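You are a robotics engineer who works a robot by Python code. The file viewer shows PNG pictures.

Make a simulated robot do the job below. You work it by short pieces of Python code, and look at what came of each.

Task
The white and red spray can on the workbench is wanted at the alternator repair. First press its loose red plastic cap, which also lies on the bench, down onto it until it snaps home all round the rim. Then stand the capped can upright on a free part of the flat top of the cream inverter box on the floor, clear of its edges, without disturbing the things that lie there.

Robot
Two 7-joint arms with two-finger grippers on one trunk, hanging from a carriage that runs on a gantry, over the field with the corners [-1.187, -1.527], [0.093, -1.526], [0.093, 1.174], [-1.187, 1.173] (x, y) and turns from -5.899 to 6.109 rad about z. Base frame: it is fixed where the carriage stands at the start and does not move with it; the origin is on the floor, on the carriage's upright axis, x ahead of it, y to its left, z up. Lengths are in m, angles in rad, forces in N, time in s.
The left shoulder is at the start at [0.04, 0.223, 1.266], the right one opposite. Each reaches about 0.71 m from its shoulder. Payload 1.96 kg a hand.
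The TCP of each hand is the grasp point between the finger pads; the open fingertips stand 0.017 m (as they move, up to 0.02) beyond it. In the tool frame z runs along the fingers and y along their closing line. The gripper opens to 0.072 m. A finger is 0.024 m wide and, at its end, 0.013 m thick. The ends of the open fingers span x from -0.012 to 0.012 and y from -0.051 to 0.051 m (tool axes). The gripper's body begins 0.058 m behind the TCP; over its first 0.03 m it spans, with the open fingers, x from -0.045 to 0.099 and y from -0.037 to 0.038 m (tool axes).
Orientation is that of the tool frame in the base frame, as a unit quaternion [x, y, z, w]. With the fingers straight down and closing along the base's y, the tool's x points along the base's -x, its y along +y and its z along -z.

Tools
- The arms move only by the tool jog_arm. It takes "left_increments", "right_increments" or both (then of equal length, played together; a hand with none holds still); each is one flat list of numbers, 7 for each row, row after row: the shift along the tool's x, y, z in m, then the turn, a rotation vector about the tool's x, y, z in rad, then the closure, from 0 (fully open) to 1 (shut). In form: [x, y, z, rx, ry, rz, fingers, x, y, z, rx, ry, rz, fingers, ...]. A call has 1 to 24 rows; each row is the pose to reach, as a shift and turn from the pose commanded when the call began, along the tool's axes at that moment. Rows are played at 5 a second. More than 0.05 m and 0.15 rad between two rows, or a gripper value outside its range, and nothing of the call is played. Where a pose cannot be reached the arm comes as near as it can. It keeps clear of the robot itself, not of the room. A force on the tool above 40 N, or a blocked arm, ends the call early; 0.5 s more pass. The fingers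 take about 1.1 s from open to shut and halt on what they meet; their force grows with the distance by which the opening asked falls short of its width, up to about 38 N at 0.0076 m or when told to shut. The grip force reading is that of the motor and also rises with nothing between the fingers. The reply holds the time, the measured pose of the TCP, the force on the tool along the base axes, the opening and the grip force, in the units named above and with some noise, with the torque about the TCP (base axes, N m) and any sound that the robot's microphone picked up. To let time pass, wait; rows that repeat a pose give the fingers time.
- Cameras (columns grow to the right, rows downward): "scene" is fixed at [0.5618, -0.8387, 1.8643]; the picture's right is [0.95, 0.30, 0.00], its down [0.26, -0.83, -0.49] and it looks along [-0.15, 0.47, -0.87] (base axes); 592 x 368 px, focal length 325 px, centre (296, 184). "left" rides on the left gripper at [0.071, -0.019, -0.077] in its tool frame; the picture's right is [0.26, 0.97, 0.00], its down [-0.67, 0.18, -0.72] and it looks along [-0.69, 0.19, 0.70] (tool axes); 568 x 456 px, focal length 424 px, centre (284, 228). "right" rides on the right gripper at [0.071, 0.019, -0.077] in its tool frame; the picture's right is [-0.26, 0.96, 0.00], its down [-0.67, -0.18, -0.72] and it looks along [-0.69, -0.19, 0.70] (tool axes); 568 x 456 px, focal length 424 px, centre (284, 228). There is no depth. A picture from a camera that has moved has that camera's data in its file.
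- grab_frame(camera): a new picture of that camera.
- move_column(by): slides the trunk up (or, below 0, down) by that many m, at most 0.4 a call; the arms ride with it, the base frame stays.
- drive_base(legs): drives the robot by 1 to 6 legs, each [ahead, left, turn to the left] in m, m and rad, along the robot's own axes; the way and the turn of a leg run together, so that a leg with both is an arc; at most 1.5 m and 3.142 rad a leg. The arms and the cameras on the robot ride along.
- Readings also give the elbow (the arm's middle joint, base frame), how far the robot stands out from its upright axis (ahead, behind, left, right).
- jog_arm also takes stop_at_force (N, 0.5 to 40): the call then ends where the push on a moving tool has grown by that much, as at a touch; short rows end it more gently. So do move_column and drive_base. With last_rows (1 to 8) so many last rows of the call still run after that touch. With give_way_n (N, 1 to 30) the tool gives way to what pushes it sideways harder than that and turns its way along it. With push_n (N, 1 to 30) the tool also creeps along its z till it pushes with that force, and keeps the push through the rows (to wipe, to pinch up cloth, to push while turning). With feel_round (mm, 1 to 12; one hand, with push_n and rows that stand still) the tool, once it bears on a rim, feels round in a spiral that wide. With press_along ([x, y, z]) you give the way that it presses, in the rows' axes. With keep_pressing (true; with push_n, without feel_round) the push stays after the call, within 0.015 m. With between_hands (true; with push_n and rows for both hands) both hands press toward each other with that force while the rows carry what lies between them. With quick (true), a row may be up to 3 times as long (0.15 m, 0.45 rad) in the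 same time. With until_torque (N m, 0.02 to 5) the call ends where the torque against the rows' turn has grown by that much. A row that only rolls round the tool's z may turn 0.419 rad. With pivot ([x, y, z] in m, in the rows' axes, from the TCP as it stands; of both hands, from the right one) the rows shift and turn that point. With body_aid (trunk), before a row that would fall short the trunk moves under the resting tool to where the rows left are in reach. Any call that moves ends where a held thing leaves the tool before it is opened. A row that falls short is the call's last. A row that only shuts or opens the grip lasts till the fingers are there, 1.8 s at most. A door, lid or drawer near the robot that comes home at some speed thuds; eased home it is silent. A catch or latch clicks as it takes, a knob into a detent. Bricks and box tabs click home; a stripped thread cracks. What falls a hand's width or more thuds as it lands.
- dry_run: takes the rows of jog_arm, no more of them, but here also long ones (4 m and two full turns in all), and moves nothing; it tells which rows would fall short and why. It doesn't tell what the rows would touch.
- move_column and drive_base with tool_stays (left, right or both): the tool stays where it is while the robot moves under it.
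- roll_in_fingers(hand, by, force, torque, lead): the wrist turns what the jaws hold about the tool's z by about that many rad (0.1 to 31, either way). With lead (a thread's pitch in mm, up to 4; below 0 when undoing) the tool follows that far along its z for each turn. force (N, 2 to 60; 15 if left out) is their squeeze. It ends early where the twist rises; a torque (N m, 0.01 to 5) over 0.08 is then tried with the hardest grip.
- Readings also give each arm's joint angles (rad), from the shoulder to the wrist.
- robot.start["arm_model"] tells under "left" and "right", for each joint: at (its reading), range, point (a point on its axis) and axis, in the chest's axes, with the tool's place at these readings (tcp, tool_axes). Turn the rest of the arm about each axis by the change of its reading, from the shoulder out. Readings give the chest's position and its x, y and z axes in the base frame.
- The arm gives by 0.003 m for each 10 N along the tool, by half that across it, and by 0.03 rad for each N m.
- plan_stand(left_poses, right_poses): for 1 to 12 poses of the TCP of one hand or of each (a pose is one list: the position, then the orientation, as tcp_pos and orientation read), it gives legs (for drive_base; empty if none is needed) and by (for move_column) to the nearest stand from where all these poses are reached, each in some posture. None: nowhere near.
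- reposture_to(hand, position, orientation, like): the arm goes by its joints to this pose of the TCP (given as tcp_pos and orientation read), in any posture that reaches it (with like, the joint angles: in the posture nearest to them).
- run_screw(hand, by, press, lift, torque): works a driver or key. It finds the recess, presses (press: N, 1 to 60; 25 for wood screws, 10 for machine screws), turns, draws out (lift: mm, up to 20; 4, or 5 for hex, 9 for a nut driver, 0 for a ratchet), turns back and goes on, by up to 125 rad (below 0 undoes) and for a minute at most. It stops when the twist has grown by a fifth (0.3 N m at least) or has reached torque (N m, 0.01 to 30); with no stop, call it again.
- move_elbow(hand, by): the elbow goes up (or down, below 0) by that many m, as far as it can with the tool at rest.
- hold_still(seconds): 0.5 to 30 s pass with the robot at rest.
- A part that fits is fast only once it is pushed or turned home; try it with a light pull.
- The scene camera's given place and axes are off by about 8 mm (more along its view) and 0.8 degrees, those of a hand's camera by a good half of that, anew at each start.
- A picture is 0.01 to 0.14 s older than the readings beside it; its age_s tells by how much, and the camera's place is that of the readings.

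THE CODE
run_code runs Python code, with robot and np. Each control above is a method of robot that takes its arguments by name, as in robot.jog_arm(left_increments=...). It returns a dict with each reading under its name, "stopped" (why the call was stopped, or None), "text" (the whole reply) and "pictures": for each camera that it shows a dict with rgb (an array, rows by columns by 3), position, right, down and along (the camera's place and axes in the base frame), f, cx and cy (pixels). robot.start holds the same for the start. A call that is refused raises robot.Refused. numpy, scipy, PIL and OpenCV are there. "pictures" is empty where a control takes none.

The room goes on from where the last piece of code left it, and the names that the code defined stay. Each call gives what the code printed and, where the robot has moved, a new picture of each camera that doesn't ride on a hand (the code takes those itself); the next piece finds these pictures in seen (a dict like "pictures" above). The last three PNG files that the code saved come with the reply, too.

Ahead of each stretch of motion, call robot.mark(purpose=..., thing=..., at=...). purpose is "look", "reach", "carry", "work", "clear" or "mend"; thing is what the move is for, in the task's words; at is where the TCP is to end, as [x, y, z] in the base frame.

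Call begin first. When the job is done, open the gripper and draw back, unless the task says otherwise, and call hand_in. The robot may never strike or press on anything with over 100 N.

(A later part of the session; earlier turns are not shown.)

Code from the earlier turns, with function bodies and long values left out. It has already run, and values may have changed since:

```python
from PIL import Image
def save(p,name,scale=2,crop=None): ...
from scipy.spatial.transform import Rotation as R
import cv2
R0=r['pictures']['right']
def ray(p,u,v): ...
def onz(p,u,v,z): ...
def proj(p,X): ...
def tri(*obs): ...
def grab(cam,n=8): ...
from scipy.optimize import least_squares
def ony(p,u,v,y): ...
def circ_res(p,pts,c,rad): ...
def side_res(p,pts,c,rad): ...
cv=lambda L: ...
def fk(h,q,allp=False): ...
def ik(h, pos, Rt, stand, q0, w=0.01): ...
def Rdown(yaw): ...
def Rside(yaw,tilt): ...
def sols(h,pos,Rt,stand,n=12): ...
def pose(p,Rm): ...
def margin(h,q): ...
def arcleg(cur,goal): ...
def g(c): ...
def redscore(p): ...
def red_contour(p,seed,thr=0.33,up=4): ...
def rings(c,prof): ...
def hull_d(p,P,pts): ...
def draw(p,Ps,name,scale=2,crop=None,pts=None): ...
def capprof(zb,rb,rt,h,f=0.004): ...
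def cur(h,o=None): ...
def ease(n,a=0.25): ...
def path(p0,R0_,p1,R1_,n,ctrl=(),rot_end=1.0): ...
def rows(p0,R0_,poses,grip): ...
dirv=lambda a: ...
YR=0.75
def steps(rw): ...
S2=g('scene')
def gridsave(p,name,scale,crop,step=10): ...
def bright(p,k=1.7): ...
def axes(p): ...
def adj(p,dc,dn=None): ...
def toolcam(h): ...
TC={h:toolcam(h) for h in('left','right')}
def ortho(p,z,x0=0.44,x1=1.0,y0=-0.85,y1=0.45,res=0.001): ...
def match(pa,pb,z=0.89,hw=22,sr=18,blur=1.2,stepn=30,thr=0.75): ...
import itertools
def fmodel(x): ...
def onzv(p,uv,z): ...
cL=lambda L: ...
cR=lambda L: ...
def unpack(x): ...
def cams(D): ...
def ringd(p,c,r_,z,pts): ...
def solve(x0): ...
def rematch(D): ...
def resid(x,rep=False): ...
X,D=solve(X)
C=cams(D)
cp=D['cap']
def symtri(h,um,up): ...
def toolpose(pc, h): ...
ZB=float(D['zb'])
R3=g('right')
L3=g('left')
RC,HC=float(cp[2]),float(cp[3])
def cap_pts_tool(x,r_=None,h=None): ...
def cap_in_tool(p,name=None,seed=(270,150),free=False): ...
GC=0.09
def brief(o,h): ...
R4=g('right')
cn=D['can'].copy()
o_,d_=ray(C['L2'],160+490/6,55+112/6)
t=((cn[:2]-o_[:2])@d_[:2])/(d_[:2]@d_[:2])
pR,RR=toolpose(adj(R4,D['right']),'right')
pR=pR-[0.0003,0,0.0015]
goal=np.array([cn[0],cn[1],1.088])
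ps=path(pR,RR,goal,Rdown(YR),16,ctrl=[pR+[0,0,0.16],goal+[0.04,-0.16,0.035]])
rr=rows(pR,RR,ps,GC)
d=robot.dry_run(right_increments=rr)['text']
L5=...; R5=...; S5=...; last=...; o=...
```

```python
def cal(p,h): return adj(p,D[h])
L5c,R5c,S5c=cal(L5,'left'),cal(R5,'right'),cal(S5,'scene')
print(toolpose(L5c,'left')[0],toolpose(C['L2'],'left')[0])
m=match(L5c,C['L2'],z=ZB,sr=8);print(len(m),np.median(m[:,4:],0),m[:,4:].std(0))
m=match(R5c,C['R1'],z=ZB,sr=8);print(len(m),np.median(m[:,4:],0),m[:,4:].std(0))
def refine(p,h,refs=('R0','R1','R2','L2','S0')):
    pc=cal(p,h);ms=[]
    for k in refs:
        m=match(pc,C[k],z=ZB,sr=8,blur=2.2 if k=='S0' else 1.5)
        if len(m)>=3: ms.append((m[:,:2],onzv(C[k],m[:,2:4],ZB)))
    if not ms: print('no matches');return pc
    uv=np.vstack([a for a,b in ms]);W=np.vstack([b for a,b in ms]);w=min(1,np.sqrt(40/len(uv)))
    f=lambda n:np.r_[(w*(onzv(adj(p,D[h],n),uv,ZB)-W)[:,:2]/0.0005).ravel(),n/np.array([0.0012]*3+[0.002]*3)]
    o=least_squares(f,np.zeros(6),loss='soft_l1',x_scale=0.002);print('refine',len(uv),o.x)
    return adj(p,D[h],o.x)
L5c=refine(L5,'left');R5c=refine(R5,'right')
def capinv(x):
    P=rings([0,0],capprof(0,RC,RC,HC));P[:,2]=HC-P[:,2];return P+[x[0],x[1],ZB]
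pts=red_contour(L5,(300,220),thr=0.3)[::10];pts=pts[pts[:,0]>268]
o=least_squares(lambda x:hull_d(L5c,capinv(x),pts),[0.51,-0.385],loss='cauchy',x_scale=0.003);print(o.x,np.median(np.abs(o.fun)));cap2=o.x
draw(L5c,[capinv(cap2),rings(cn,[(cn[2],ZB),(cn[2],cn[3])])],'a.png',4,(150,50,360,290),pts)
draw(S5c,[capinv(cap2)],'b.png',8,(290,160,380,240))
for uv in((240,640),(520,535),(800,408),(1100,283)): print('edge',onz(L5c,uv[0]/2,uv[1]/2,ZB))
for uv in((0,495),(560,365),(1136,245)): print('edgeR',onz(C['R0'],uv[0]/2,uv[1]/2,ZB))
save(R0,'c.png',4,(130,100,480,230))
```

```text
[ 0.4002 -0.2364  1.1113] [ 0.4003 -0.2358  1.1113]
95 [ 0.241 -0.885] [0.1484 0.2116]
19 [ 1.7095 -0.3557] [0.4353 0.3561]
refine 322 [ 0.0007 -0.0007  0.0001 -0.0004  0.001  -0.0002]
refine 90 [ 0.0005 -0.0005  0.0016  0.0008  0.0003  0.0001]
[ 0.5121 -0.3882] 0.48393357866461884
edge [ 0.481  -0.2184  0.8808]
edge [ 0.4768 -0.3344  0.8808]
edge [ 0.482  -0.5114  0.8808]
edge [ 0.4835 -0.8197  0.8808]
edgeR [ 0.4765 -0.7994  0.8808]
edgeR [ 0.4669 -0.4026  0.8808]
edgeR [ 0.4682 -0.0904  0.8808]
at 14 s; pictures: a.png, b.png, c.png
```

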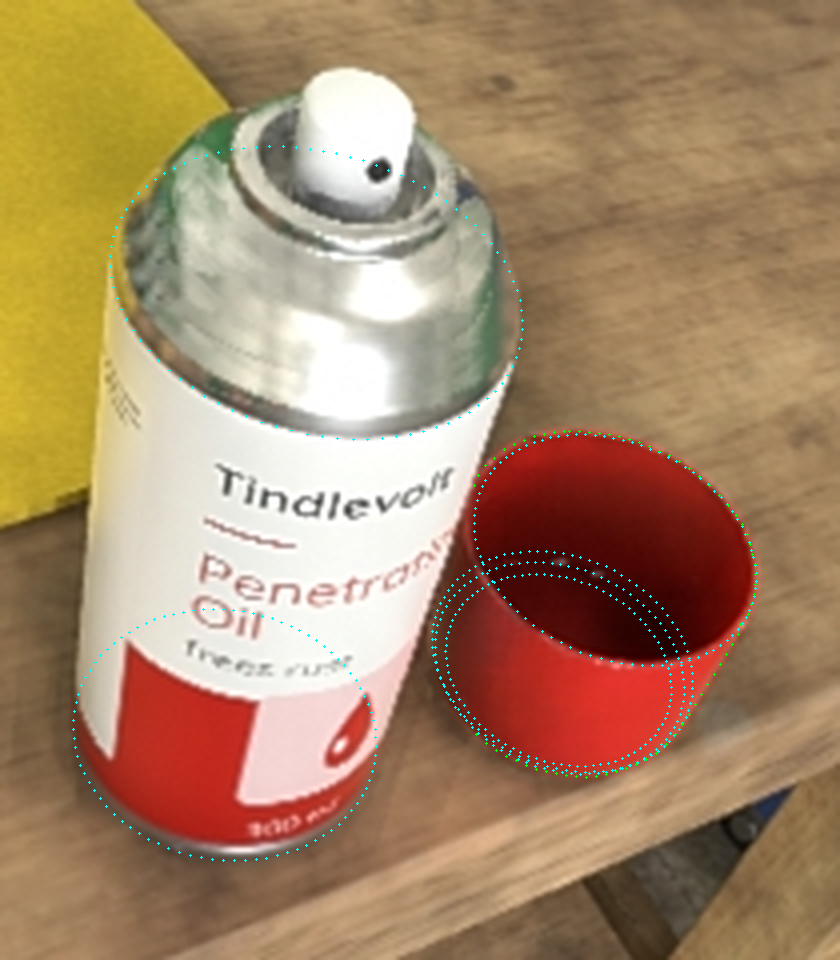

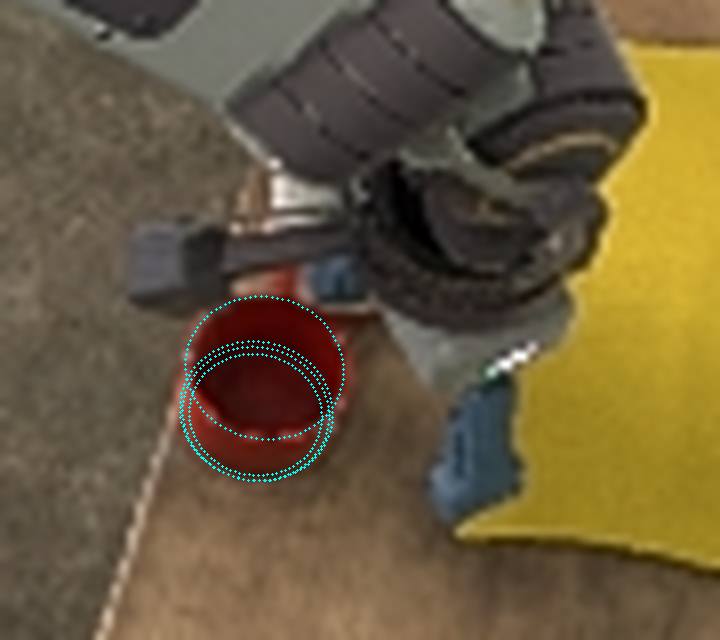

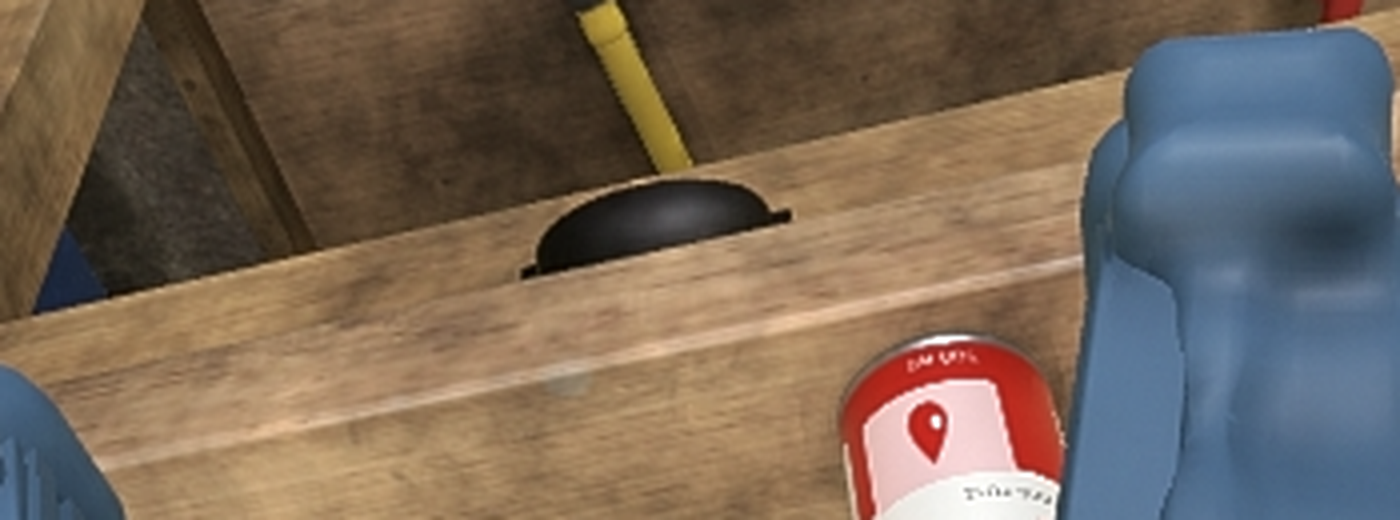

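```python
st=[0.0793,-0.4595,0.514,1.266]
qR=np.array(last['right_joint angles'])
Rz=lambda a:R.from_rotvec([0,0,a]).as_matrix()
for yaw in(0.5,0.7):
  for nm,pos,Rm in(('pick up',[0.511,-0.389,0.908],Rside(yaw,0.05)),('pre',np.array([0.511,-0.389,0.92])-0.07*dirv(yaw),Rside(yaw,0.05)),('pick camdown',[0.511,-0.389,0.908],Rside(yaw,0)@Rz(np.pi)),('place camdown',[0.525,-0.309,1.03],Rside(yaw,0)@Rz(np.pi)),('place camup',[0.525,-0.309,1.03],Rside(yaw,0))):
    ss=sols('right',pos,Rm,st,10);ss.sort(key=lambda q:-margin('right',q));print(yaw,nm,len(ss))
    for q in ss[:3]:
        e=fk('right',q,True)[2][3];print('     ',q.round(2),(Rz(st[2])@e+[st[0],st[1],st[3]]).round(2))
```

```text
0.5 pick up 4
      [ 0.14  0.42  1.93  1.47 -1.14  0.14  0.51] [ 0.3  -0.68  1.02]
      [ 1.32 -0.13 -0.01  1.58 -0.6   1.83  2.54] [ 0.42 -0.48  1.18]
      [ 0.33  0.45  1.6   1.41 -1.33  0.31  0.64] [ 0.34 -0.67  1.03]
0.5 pre 3
      [-0.24  0.4   2.19  1.75 -1.02 -0.07  0.25] [ 0.23 -0.73  1.02]
      [ 0.13  0.51  1.64  1.66 -1.45  0.17  0.43] [ 0.3  -0.71  1.03]
      [-0.45  0.21  2.55  1.8  -0.65 -0.2   0.08] [ 0.16 -0.71  1.02]
0.5 pick camdown 6
      [1.28 0.01 0.35 1.57 0.35 1.85 0.01] [ 0.43 -0.51  1.17]
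      [ 1.29 -0.15 -0.02  1.54 -0.58  1.87 -0.58] [ 0.41 -0.48  1.17]
      [1.17 0.09 0.59 1.47 0.97 1.91 0.41] [ 0.43 -0.53  1.14]
0.5 place camdown 5
      [ 1.63  0.11  0.64  1.83  0.27  1.73 -0.38] [ 0.46 -0.52  1.26]
      [ 1.58  0.14  0.73  1.81  0.52  1.74 -0.23] [ 0.46 -0.52  1.25]
      [-0.04 -0.03  2.53  1.8  -0.63  0.14  2.98] [ 0.22 -0.61  1.01]
0.5 place camup 8
      [ 0.26  0.25  2.07  1.74 -1.06  0.34  0.1 ] [ 0.31 -0.63  1.02]
      [ 0.13  0.17  2.25  1.76 -0.91  0.25  0.01] [ 0.28 -0.63  1.01]
      [ 0.05  0.09  2.38  1.78 -0.79  0.2  -0.06] [ 0.25 -0.62  1.01]
0.7 pick up 6
      [ 0.12  0.56  1.97  1.55 -0.92  0.03  0.59] [ 0.31 -0.72  1.03]
      [ 0.15  0.57  1.92  1.54 -0.96  0.05  0.61] [ 0.32 -0.71  1.04]
      [ 0.34  0.6   1.61  1.5  -1.14  0.18  0.73] [ 0.35 -0.7   1.05]
0.7 pre 6
      [-0.42  0.45  2.54  1.84 -0.55 -0.18  0.25] [ 0.2  -0.76  1.04]
      [ 2.89  2.55 -0.9   1.81 -0.83 -0.11  0.38] [ 0.25 -0.77  1.04]
      [ 0.36  0.69  1.31  1.7  -1.45  0.21  0.64] [ 0.36 -0.73  1.06]
0.7 pick camdown 7
      [ 0.21  0.55  1.81  1.47 -1.06  0.03 -2.47] [ 0.33 -0.71  1.04]
      [ 0.35  0.57  1.57  1.43 -1.2   0.14 -2.38] [ 0.35 -0.7   1.05]
      [ 1.34 -0.18 -0.04  1.6  -0.01  1.83 -0.01] [ 0.41 -0.47  1.18]
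0.7 place camdown 4
      [ 1.63 -0.    0.62  1.78  1.11  1.7   0.48] [ 0.44 -0.49  1.26]
      [ 1.65 -0.38 -0.23  1.73 -1.37  1.74 -1.1 ] [ 0.39 -0.43  1.26]
      [1.53 0.03 0.74 1.71 1.45 1.76 0.69] [ 0.45 -0.5   1.24]
0.7 place camup 6
      [ 0.28  0.44  2.07  1.83 -0.83  0.34  0.3 ] [ 0.34 -0.67  1.03]
      [ 0.25  0.43  2.1   1.83 -0.81  0.33  0.28] [ 0.33 -0.67  1.03]
      [ 1.65 -0.01  0.59  1.8   1.03  1.69 -2.71] [ 0.44 -0.49  1.26]
at 14 s; pictures: none, as the robot has not moved
```

```python
def sim(h,poses,q,st,every=3,show=True):
    worst=0
    for i,(p,Rm) in enumerate(poses):
        q,e,er=ik(h,p,Rm,st,q);worst=max(worst,e,er/10)
        if show and(i%every==every-1 or i==len(poses)-1):
            el=Rz(st[2])@fk(h,q,True)[2][3]+[st[0],st[1],st[3]];print('   ',i,p.round(3),q.round(2),el.round(2),round(e,4),round(er,3))
    return q,worst
def withrot(poses,Rf): 
    ss=ease(len(poses));return [(p,Rf(t)) for (p,_),t in zip(poses,ss)]
pR,RR=toolpose(R5c,'right')
YP=0.52
pick=np.array([cap2[0],cap2[1],0.908])-0.001*dirv(YP)
pre=pick-0.06*dirv(YP)+[0,0,0.01]
over=np.array([cn[0],cn[1],1.075])
mid=np.array([0.47,-0.45,1.05])
for name,Rp in(('camdown',Rside(YP,0.0)@Rz(np.pi)),('camup',Rside(YP,0.0))):
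  for way in((0,) if name=='camdown' else (1,-1)):
    print('=====',name,way)
    P1=path(pR,RR,pre,Rp,24,ctrl=[[0.45,-0.47,1.1],pre+[-0.02,-0.02,0.06]])
    if way:
        rv=R.from_matrix(RR.T@Rp).as_rotvec();a=np.linalg.norm(rv);print(rv,a)
        if way<0: rv=rv/a*(a-2*np.pi)
        P1=withrot(P1,lambda t:RR@R.from_rotvec(rv*t).as_matrix())
    q,w=sim('right',P1,qR,st,6)
    q,w=sim('right',path(pre,Rp,pick,Rp,3),q,st,6)
    for sg in(1,-1):
        print('  roll',sg)
        P2=withrot(path(pick,Rp,over,Rp,20,ctrl=[pick+[-0.02,-0.02,0.15],over+[-0.02,-0.08,0.02]]),lambda t:Rp@Rz(sg*np.pi*t))
        q2,w=sim('right',P2,q,st,5);print('  worst',w)
```

```text
===== camdown 0
    5 [ 0.52  -0.459  1.092] [ 2.66 -0.2  -0.16  2.19 -0.29 -0.18 -0.12] [ 0.33 -0.52  1.48] 0.0 0.0
    11 [ 0.465 -0.451  1.038] [1.67 0.73 1.21 2.49 1.45 0.96 0.09] [ 0.48 -0.66  1.28] 0.0102 0.013
    17 [ 0.451 -0.432  0.963] [ 1.67 -0.38  0.25  2.13  1.45  1.18  1.41] [ 0.38 -0.43  1.26] 0.0365 0.26
    23 [ 0.459 -0.419  0.918] [ 1.32 -0.06  0.19  1.78 -0.    1.99 -0.2 ] [ 0.43 -0.5   1.18] 0.009 0.05
    2 [ 0.511 -0.389  0.908] [ 1.32 -0.06  0.18  1.58 -0.    1.84 -0.19] [ 0.43 -0.5   1.17] 0.0 0.0
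  roll 1
    4 [ 0.506 -0.394  0.952] [ 1.48 -0.09  0.11  1.81 -0.22  1.91  0.26] [ 0.43 -0.48  1.21] 0.0 0.0
    9 [ 0.502 -0.394  1.027] [ 1.75 -0.19  0.03  2.1  -0.51  1.97  1.1 ] [ 0.42 -0.46  1.29] 0.0 0.0
    14 [ 0.514 -0.352  1.08 ] [ 1.93 -0.18  0.1   2.11 -0.8   1.84  1.74] [ 0.42 -0.47  1.33] 0.0 0.0
    19 [ 0.525 -0.309  1.075] [ 1.83 -0.11  0.21  1.91 -0.97  1.76  2.  ] [ 0.43 -0.48  1.31] 0.0 0.0
  worst 9.711330438717646e-07
  roll -1
    4 [ 0.506 -0.394  0.952] [ 1.45  0.03  0.31  1.81  0.22  1.91 -0.69] [ 0.45 -0.51  1.21] 0.0 0.0
    9 [ 0.502 -0.394  1.027] [ 1.63  0.24  0.54  2.1   0.5   1.96 -1.67] [ 0.47 -0.55  1.26] 0.0 0.0
    14 [ 0.514 -0.352  1.08 ] [ 1.67  0.36  0.84  2.12  0.68  1.83 -2.78] [ 0.48 -0.57  1.27] 0.0 0.0
    19 [ 0.525 -0.309  1.075] [ 1.38  0.29  1.26  1.84  1.43  1.85 -2.98] [ 0.47 -0.55  1.21] 0.0 0.0
  worst 7.047539862246909e-06
===== camup 1
[ 2.0968  0.236  -2.0965] 2.974529472819527
    5 [ 0.52  -0.459  1.092] [ 2.61 -0.38  0.06  2.02  0.12 -0.51 -0.44] [ 0.3  -0.48  1.46] 0.0 0.0
    11 [ 0.465 -0.451  1.038] [ 2.06 -0.38  0.71  2.14  1.45  0.03 -0.65] [ 0.36 -0.43  1.36] 0.0025 0.023
    17 [ 0.451 -0.432  0.963] [ 1.7  -0.38  0.39  1.98  1.45  0.74 -1.3 ] [ 0.38 -0.42  1.27] 0.0535 0.411
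    23 [ 0.459 -0.419  0.918] [ 1.25  0.1   0.45  1.75  0.61  1.99 -2.98] [ 0.44 -0.53  1.16] 0.0135 0.073
    2 [ 0.511 -0.389  0.908] [ 1.25  0.04  0.43  1.54  0.62  1.86 -2.94] [ 0.43 -0.51  1.16] 0.0 0.0
  roll 1
    4 [ 0.506 -0.394  0.952] [ 1.42  0.09  0.41  1.79  0.43  1.93 -2.54] [ 0.45 -0.52  1.2 ] 0.0 0.0
    9 [ 0.502 -0.394  1.027] [ 1.7   0.12  0.37  2.11  0.18  1.95 -1.79] [ 0.46 -0.52  1.27] 0.0 0.0
    14 [ 0.514 -0.352  1.08 ] [ 1.88  0.13  0.44  2.14 -0.07  1.8  -1.11] [ 0.46 -0.53  1.32] 0.0 0.0
    19 [ 0.525 -0.309  1.075] [ 1.82  0.09  0.48  1.97 -0.26  1.71 -0.75] [ 0.45 -0.52  1.31] 0.0 0.0
  worst 7.550778299090538e-07
  roll -1
    4 [ 0.506 -0.394  0.952] [ 1.21  0.21  0.76  1.58  1.45  1.99 -2.98] [ 0.45 -0.55  1.16] 0.0184 0.086
    9 [ 0.502 -0.394  1.027] [ 1.82 -0.38  0.11  2.07  1.45  1.3  -2.98] [ 0.38 -0.43  1.3 ] 0.0495 0.377
    14 [ 0.514 -0.352  1.08 ] [-0.02 -0.38 -2.55  2.13  1.08  0.44 -2.42] [ 0.2  -0.55  1.02] 0.0615 0.361
    19 [ 0.525 -0.309  1.075] [ 0.12 -0.38 -2.55  2.    1.13  0.53 -2.98] [ 0.23 -0.54  1.02] 0.0725 0.446
  worst 0.11353705931238048
===== camup -1
[ 2.0968  0.236  -2.0965] 2.974529472819527
    5 [ 0.52  -0.459  1.092] [ 2.54  0.24 -0.17  1.95 -0.4  -0.59  0.15] [ 0.4  -0.61  1.46] 0.0 0.0
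    11 [ 0.465 -0.451  1.038] [ 2.22  0.87 -0.16  2.23 -0.71 -0.09  0.25] [ 0.45 -0.74  1.34] 0.0 0.0
    17 [ 0.451 -0.432  0.963] [ 0.77  0.84  0.85  1.92 -1.45  0.18  0.29] [ 0.42 -0.73  1.12] 0.0 0.0
    23 [ 0.459 -0.419  0.918] [ 0.17  0.5   1.61  1.58 -1.45  0.14  0.5 ] [ 0.31 -0.7   1.03] 0.0 0.0
    2 [ 0.511 -0.389  0.908] [ 0.27  0.44  1.69  1.38 -1.29  0.19  0.64] [ 0.33 -0.67  1.03] 0.0 0.0
  roll 1
    4 [ 0.506 -0.394  0.952] [ 0.23  0.53  1.76  1.67 -1.27  0.23  1.04] [ 0.33 -0.7   1.03] 0.0 0.0
    9 [ 0.502 -0.394  1.027] [ 0.19  0.59  1.89  2.03 -1.25  0.33  1.73] [ 0.33 -0.72  1.04] 0.0 0.0
    14 [ 0.514 -0.352  1.08 ] [ 0.25  0.42  2.03  2.08 -1.17  0.47  2.52] [ 0.33 -0.67  1.03] 0.0 0.0
    19 [ 0.525 -0.309  1.075] [ 0.09  0.1   2.38  1.93 -0.81  0.34  2.98] [ 0.26 -0.62  1.01] 0.0 0.0
  worst 5.093193017748886e-06
  roll -1
    4 [ 0.506 -0.394  0.952] [ 0.35  0.54  1.59  1.64 -1.39  0.31 -0.09] [ 0.35 -0.69  1.04] 0.0 0.0
    9 [ 0.502 -0.394  1.027] [ 0.4   0.63  1.61  2.01 -1.45  0.41 -1.36] [ 0.37 -0.7   1.06] 0.0 0.0
    14 [ 0.514 -0.352  1.08 ] [ 0.52  0.5   1.69  2.05 -1.44  0.58 -2.51] [ 0.38 -0.66  1.06] 0.0 0.0
    19 [ 0.525 -0.309  1.075] [ 0.66  0.39  1.61  1.84 -1.43  0.67 -2.98] [ 0.4  -0.62  1.07] 0.0 0.0
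  worst 2.2884633439181836e-06
at 14 s; pictures: none, as the robot has not moved
```

```python
def overlay_tool(pc,tp,name,scale,crop,ys=(0,)):
    t,Rm=tp
    im=Image.fromarray(np.asarray(pc['rgb']).astype(np.uint8)).crop(crop)
    im=np.array(im.resize((im.width*scale,im.height*scale),Image.LANCZOS))
    f=lambda X:tuple(int(v) for v in (proj(pc,t+Rm@np.array(X))-crop[:2])*scale)
    for y in ys:
        for x in np.arange(-0.08,0.101,0.02):
            cv2.line(im,f([x,y,0.02]),f([x,y,-0.18]),(255,255,0),1);cv2.putText(im,'%d'%round(x*1000),f([x,y,0.025]),0,0.4,(255,255,255),1)
        for z in np.arange(-0.18,0.021,0.02):
            cv2.line(im,f([-0.08,y,z]),f([0.1,y,z]),(0,255,255),1);cv2.putText(im,'%d'%round(z*1000),f([-0.09,y,z]),0,0.4,(255,255,255),1)
    Image.fromarray(im).save(name)
overlay_tool(cal(L3,'left'),toolpose(cal(R3,'right'),'right'),'a.png',6,(380,0,568,120))
overlay_tool(C['S0'],toolpose(C['R0'],'right'),'b.png',10,(185,60,265,150))
save(S2,'c.png',9,(235,45,335,145))
```

```text
at 14 s; pictures: a.png, b.png, c.png
```

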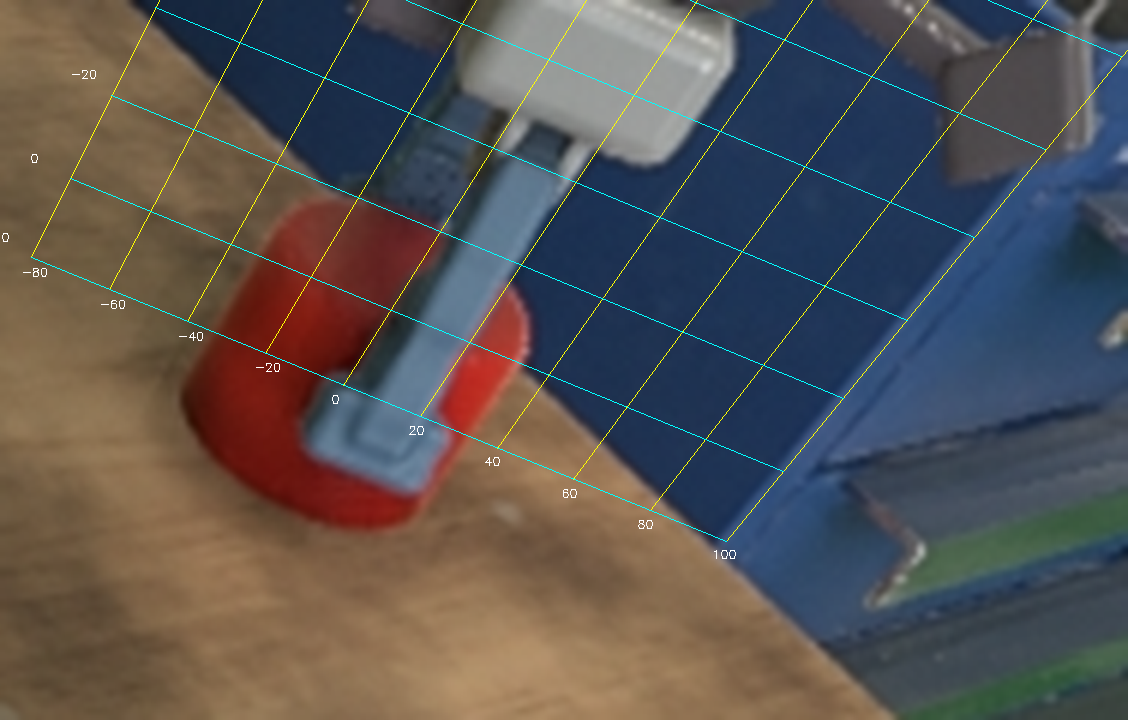

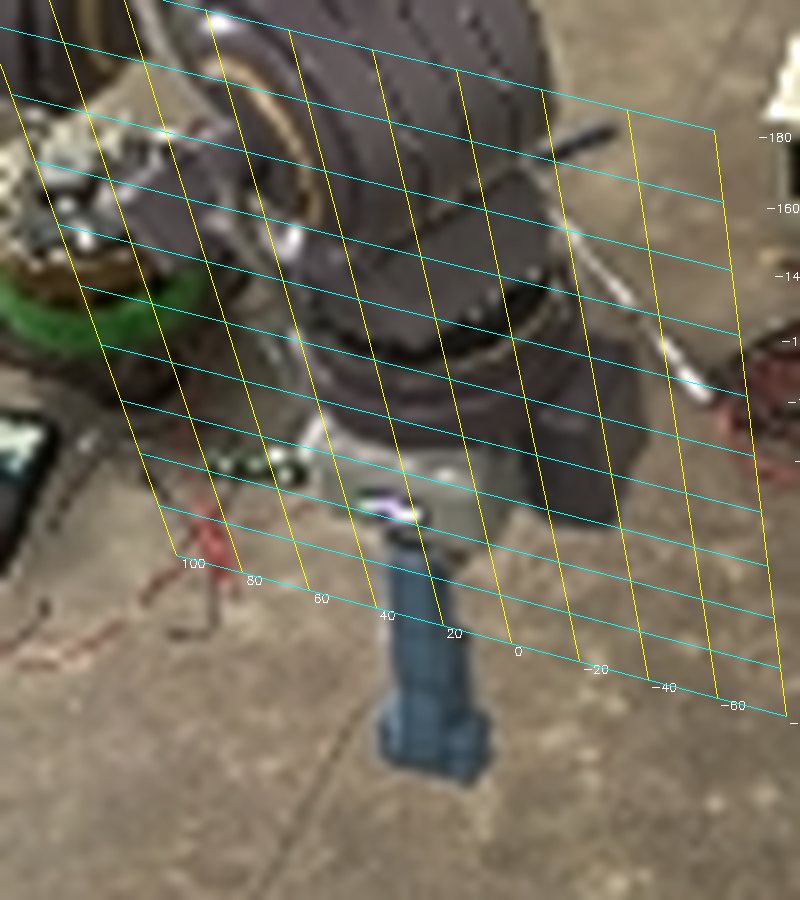

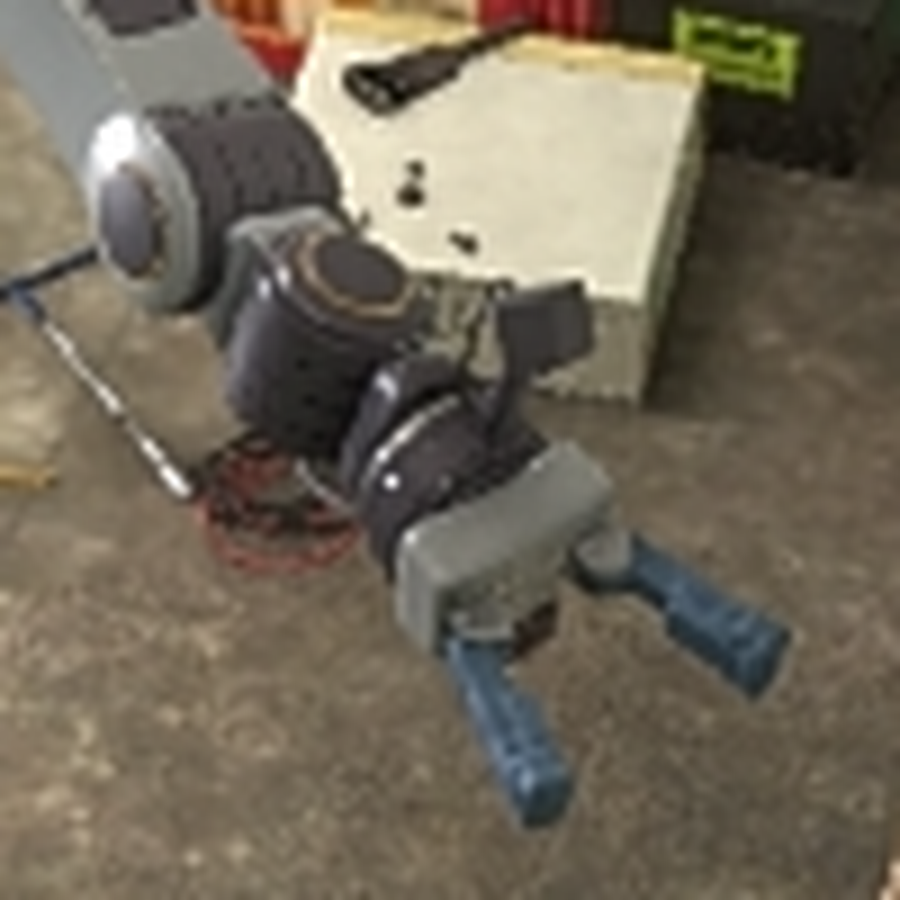

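```python
def box(x0,x1,y0,y1,z0,z1,n=4):
    return np.array(list(itertools.product(np.linspace(x0,x1,n),np.linspace(y0,y1,n),np.linspace(z0,z1,n))))
def handpts(h):
    sg=1 if h=='left' else -1
    P=[box(-0.022,0.022,-0.038,0.038,-0.085,-0.058),box(-0.052,-0.02,-0.02,0.02,-0.112,-0.058),box(0.055,0.099,-0.019*sg-0.018,-0.019*sg+0.018,-0.105,-0.06)]
    for s_ in(1,-1):
        for z,yi,yo in((0.017,0.04,0.048),(0.011,0.039,0.053),(0,0.0355,0.05),(-0.022,0.029,0.045),(-0.05,0.015,0.037)):
            P.append(np.array([(x,s_*y,z) for x in(-0.012,0.012) for y in(yi,yo)]))
    a=np.linspace(0,2*np.pi,12,endpoint=False)
    for z,r_ in((-0.1,0.04),(-0.13,0.042),(-0.173,0.055),(-0.21,0.045)): P.append(np.c_[r_*np.cos(a),r_*np.sin(a),np.full(12,z)])
    return np.vstack(P)
HP={h:handpts(h) for h in('left','right')}
def dbox(P,lo,hi):
    d=np.maximum(np.array(lo)-P,P-np.array(hi));return (np.linalg.norm(np.maximum(d,0),axis=1)+np.minimum(d.max(1),0)).min()
def dcyl(P,c,r_,z0,z1):
    d=np.c_[np.linalg.norm(P[:,:2]-c[:2],axis=1)-r_,np.maximum(z0-P[:,2],P[:,2]-z1)];return (np.linalg.norm(np.maximum(d,0),axis=1)+np.minimum(d.max(1),0)).min()
from scipy.spatial.distance import cdist
for uv in((312,212),(303,240),(318,195)): pass
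Sx=np.asarray(S2['rgb'],float)
for v in(195,205,215):
    row=Sx[v,300:325].sum(1);k=300+np.argmax(np.diff(row))+1.0;print('edge',onz(C['S0'],k,v+0.5,ZB))
EDGE=0.474
pLw,RLw=toolpose(L5c,'left');LW=HP['left']@RLw.T+pLw
def clear(poses,h='right',other=None,cap=None):
    for i,(p,Rm) in enumerate(poses):
        P=HP[h]@Rm.T+p
        print(i,p.round(3),'bench %.3f can %.3f'%(dbox(P,[EDGE,-0.82,0.70],[1.1,0.6,ZB]),dcyl(P,cn,0.0322,ZB,1.042)),'cap %.3f'%dcyl(P,cap,RC,ZB,ZB+HC) if cap is not None else '','other %.3f'%cdist(P,other).min() if other is not None else '')
YP=0.48;Rp=Rside(YP,0)
pick=np.array([cap2[0],cap2[1],0.907])-0.002*dirv(YP)
pre=pick-0.066*dirv(YP)+[0,0,0.02]
rv=R.from_matrix(RR.T@Rp).as_rotvec();a=np.linalg.norm(rv);rv=rv/a*(a-2*np.pi);print(rv,np.linalg.norm(rv))
w=np.array([0.075,0.125]+[0.149]*20+[0.125,0.07]);print(w.sum());tt=np.cumsum(w)/w.sum()
P1=path(pR,RR,pre,Rp,24,ctrl=[[0.46,-0.48,1.09],pre+[-0.02,-0.025,0.07]])
P1=[(p,RR@R.from_rotvec(rv*t).as_matrix()) for (p,_),t in zip(P1,tt)]
clear(P1[1::2]+[(pick,Rp)],other=LW,cap=cap2)
rr=np.array(rows(pR,RR,P1,0)).reshape(-1,7);rr[:,3:6]=np.outer(tt,rv);rr=[float(v) for v in rr.ravel()];print(steps(rr))
sim('right',P1,qR,st,2)
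print(robot.dry_run(right_increments=rr)['text'])
```

```text
edge [ 0.4798 -0.3352  0.8808]
edge [ 0.4775 -0.3755  0.8808]
edge [ 0.4784 -0.4134  0.8808]
[-2.3492 -0.3121  2.3491] 3.3368350662684017
3.375
0 [ 0.56  -0.457  1.099] bench 0.195 can 0.084 cap 0.162 other 0.187
1 [ 0.545 -0.46   1.096] bench 0.183 can 0.087 cap 0.162 other 0.179
2 [ 0.522 -0.463  1.089] bench 0.168 can 0.090 cap 0.145 other 0.171
3 [ 0.5   -0.464  1.077] bench 0.151 can 0.092 cap 0.126 other 0.166
4 [ 0.48  -0.462  1.061] bench 0.131 can 0.092 cap 0.108 other 0.164
5 [ 0.464 -0.457  1.041] bench 0.112 can 0.092 cap 0.092 other 0.167
6 [ 0.454 -0.451  1.018] bench 0.098 can 0.094 cap 0.078 other 0.173
7 [ 0.448 -0.443  0.994] bench 0.079 can 0.097 cap 0.065 other 0.178
8 [ 0.446 -0.435  0.97 ] bench 0.062 can 0.100 cap 0.055 other 0.172
9 [ 0.447 -0.427  0.948] bench 0.047 can 0.091 cap 0.036 other 0.171
10 [ 0.45  -0.422  0.933] bench 0.046 can 0.077 cap 0.031 other 0.175
11 [ 0.452 -0.42   0.927] bench 0.034 can 0.068 cap 0.033 other 0.178
12 [ 0.51  -0.389  0.907] bench 0.004 can 0.005 cap 0.004 other 0.176
[0.0129 0.1473 0.1473]
    1 [ 0.56  -0.457  1.099] [ 2.48  0.   -0.19  1.76 -0.33 -0.73 -0.03] [ 0.39 -0.55  1.45] 0.0 0.0
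    3 [ 0.545 -0.46   1.096] [ 2.51  0.19 -0.17  1.83 -0.38 -0.67  0.1 ] [ 0.4  -0.59  1.46] 0.0 0.0
    5 [ 0.522 -0.463  1.089] [ 2.53  0.36 -0.18  1.97 -0.43 -0.56  0.2 ] [ 0.41 -0.64  1.45] 0.0 0.0
    7 [ 0.5   -0.464  1.077] [ 2.53  0.53 -0.22  2.1  -0.49 -0.4   0.25] [ 0.42 -0.68  1.43] 0.0 0.0
    9 [ 0.48  -0.462  1.061] [ 2.45  0.71 -0.24  2.2  -0.58 -0.23  0.26] [ 0.44 -0.72  1.4 ] 0.0 0.0
    11 [ 0.464 -0.457  1.041] [ 2.25  0.91 -0.18  2.25 -0.7  -0.09  0.21] [ 0.45 -0.75  1.34] 0.0 0.0
    13 [ 0.454 -0.451  1.018] [ 1.84  1.03  0.04  2.23 -0.92  0.03  0.16] [ 0.45 -0.76  1.28] 0.0 0.0
    15 [ 0.448 -0.443  0.994] [ 1.35  0.95  0.32  2.13 -1.26  0.13  0.17] [ 0.46 -0.74  1.21] 0.0 0.0
    17 [ 0.446 -0.435  0.97 ] [ 0.92  0.85  0.68  1.98 -1.45  0.18  0.21] [ 0.43 -0.73  1.14] 0.0 0.0
    19 [ 0.447 -0.427  0.948] [ 0.5   0.76  1.15  1.82 -1.45  0.16  0.28] [ 0.38 -0.73  1.08] 0.0 0.0
    21 [ 0.45  -0.422  0.933] [ 0.22  0.6   1.51  1.7  -1.45  0.13  0.36] [ 0.33 -0.72  1.04] 0.0 0.0
    23 [ 0.452 -0.42   0.927] [ 0.1   0.48  1.69  1.64 -1.45  0.11  0.41] [ 0.29 -0.7   1.02] 0.0 0.0
every row is in reach
at 14 s; pictures: scene
```

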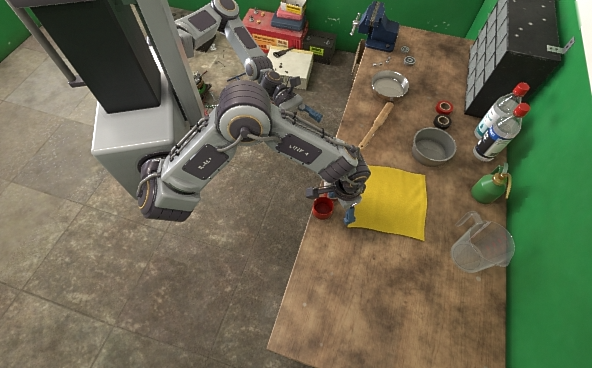

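```python
cab=[onz(C['R0'],225/2,202/2,z) for z in(0,0.1)];print('cabinet corner',cab)
if max(c_[1] for c_ in cab)<-0.86:
    robot.mark(purpose='mend',thing='dropped red plastic cap: take it from the side',at=[float(v) for v in pick])
    o=robot.jog_arm(right_increments=rr);last=o;brief(o,'right')
    R6=g('right');L6=g('left');S6=g('scene')
    save(R6,'r.png');save(L6,'l.png')
```

```text
cabinet corner [array([ 0.695 , -1.0295,  0.    ]), array([ 0.6526, -0.9735,  0.1   ])]
stopped: None t 19.1
  right tcp_pos [0.4524, -0.4189, 0.9273]
  right orientation [0.686, 0.169, 0.688, -0.169]
  right ft_force [-0.2, 0.0, -0.6]
  right wrist_torque [0.01, 0.0, 0.0]
  right grip_width 0.0718
  right finger_force 0.2
  right joint angles [0.12, 0.478, 1.662, 1.623, -1.457, 0.124, 0.424]
  trunk travel left (down, up): [-0.589, 0.251]
  robot x, y, heading: [0.0791, -0.4603, 0.513]
  chest position: [0.0787, -0.4598, 1.2656]
at 19 s; pictures: scene, r.png, l.png
```

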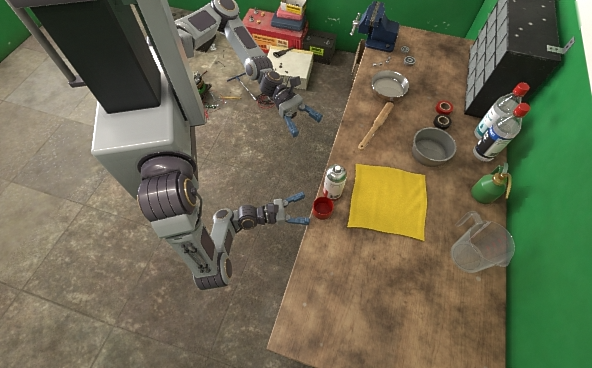

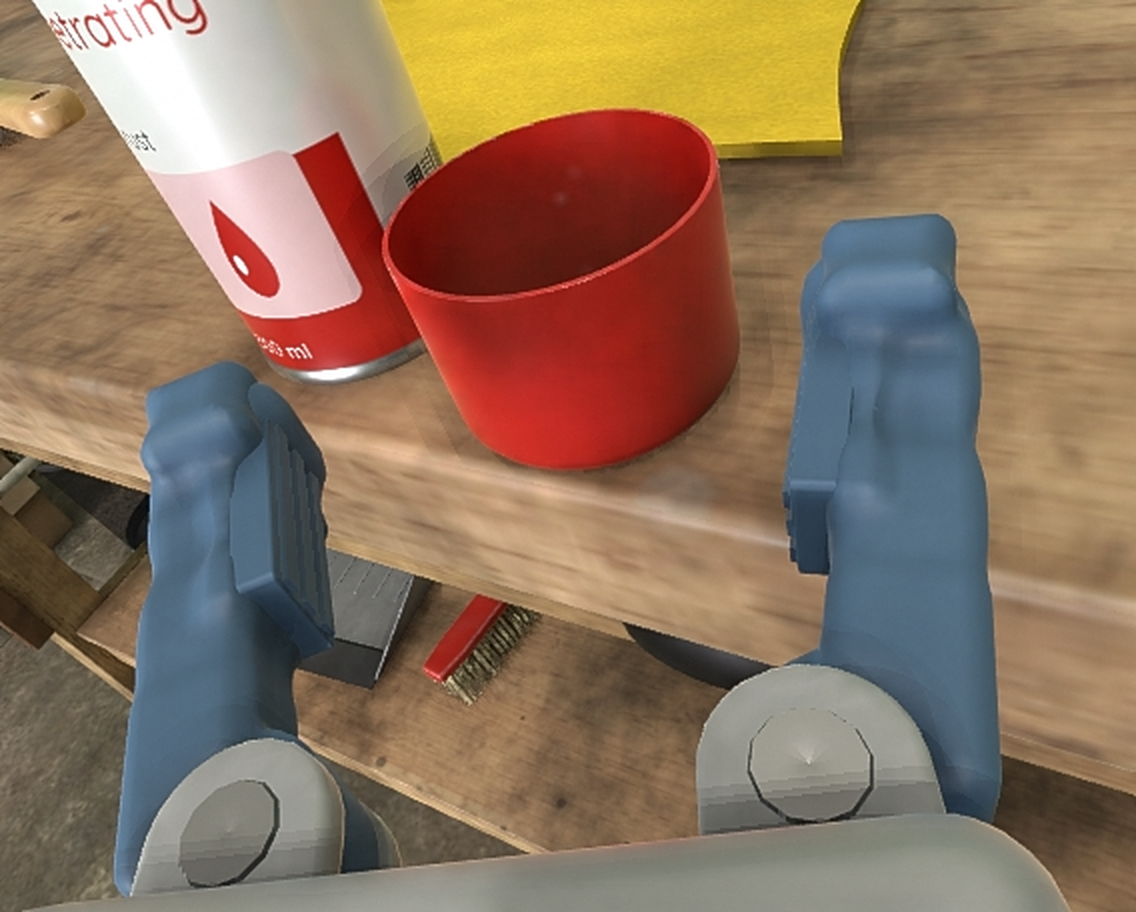

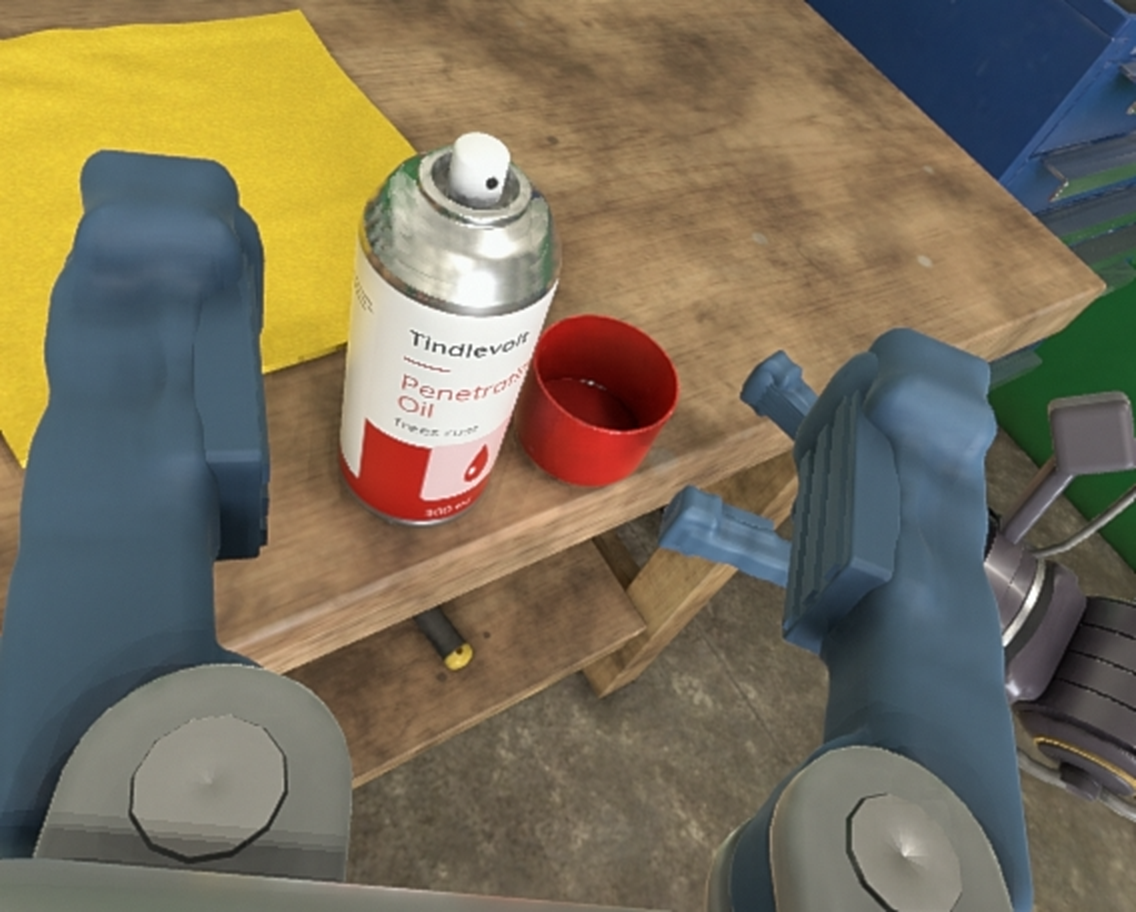

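```python
R6c=cal(R6,'right')
pR,RR=toolpose(R6c,'right');print(pR,RR)
pts=red_contour(R6,(290,190),thr=0.3)[::10]
pts=pts[~((pts[:,0]<222)&(pts[:,1]<182))]
rim=np.array([(385,250),(400,277),(440,294),(490,298),(550,289),(610,269),(670,232),(705,195),(716,165),(700,130),(660,112),(610,110),(550,120),(490,140),(440,168),(400,205)])/2
def f(x):
    P=capinv(x)+[0,0,x[2]]
    return np.r_[hull_d(R6c,P,pts),0.5*hull_d(R6c,rings(x,[(RC-0.0003,ZB+HC+x[2])]),rim)]
o=least_squares(f,[cap2[0],cap2[1],0],loss='cauchy',x_scale=0.003);print(o.x,np.median(np.abs(o.fun)),cap2);cap3=o.x
draw(R6c,[capinv(cap3)+[0,0,cap3[2]],rings(cn,[(cn[2],ZB)])],'a.png',4,(110,30,390,250),pts)
print('in tool',RR.T@(np.array([cap3[0],cap3[1],ZB+cap3[2]+0.026])-pR))
for uv in((330,442),(780,545),(1130,612)): print('edge',onz(R6c,uv[0]/2,uv[1]/2,ZB-0.002))
```

```text
[ 0.4519 -0.4194  0.9254] [[-0.0027  0.4655  0.885 ]
 [ 0.0008 -0.885   0.4655]
 [ 1.      0.002   0.0021]]
[ 0.5105 -0.3876 -0.0013] 0.3539394590584255 [ 0.5121 -0.3882]
in tool [-0.0201 -0.0009  0.0666]
edge [ 0.4767 -0.332   0.8788]
edge [ 0.4761 -0.4399  0.8788]
edge [ 0.4781 -0.4911  0.8788]
at 19 s; pictures: a.png
```

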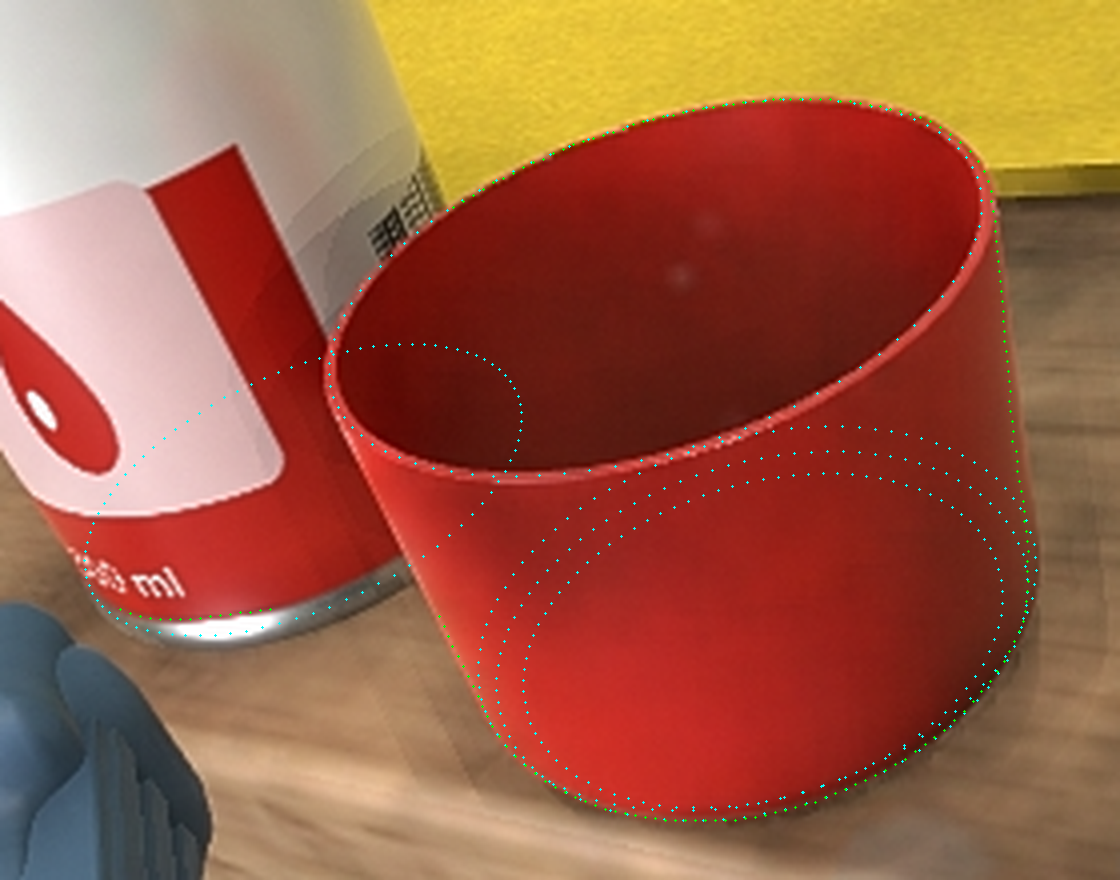

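```python
pick=np.array([cap3[0],cap3[1],ZB+cap3[2]+0.0265])-0.001*dirv(YP)
ps=path(pR,RR,pick,Rp,7,ctrl=[pick-0.04*dirv(YP)])
rr=rows(pR,RR,ps,0);print(steps(rr))
robot.mark(purpose='mend',thing='dropped red plastic cap: take it from the side',at=[float(v) for v in pick])
o=robot.jog_arm(right_increments=rr,stop_at_force=5);last=o;brief(o,'right')
R7=g('right');L7=g('left');save(R7,'r.png');save(L7,'l.png',5,(220,120,420,280))
```

```text
[0.0125 0.0009 0.0009]
stopped: None t 22.4
  right tcp_pos [0.5101, -0.3861, 0.9074]
  right orientation [0.687, 0.167, 0.687, -0.167]
  right ft_force [-0.7, 0.2, 0.1]
  right wrist_torque [-0.02, 0.01, -0.01]
  right grip_width 0.0718
  right finger_force 0.0
  right joint angles [0.166, 0.374, 1.876, 1.381, -1.213, 0.103, 0.553]
  trunk travel left (down, up): [-0.589, 0.251]
  robot x, y, heading: [0.0791, -0.4603, 0.513]
  chest position: [0.0788, -0.4597, 1.2658]
at 22 s; pictures: scene, r.png, l.png
```

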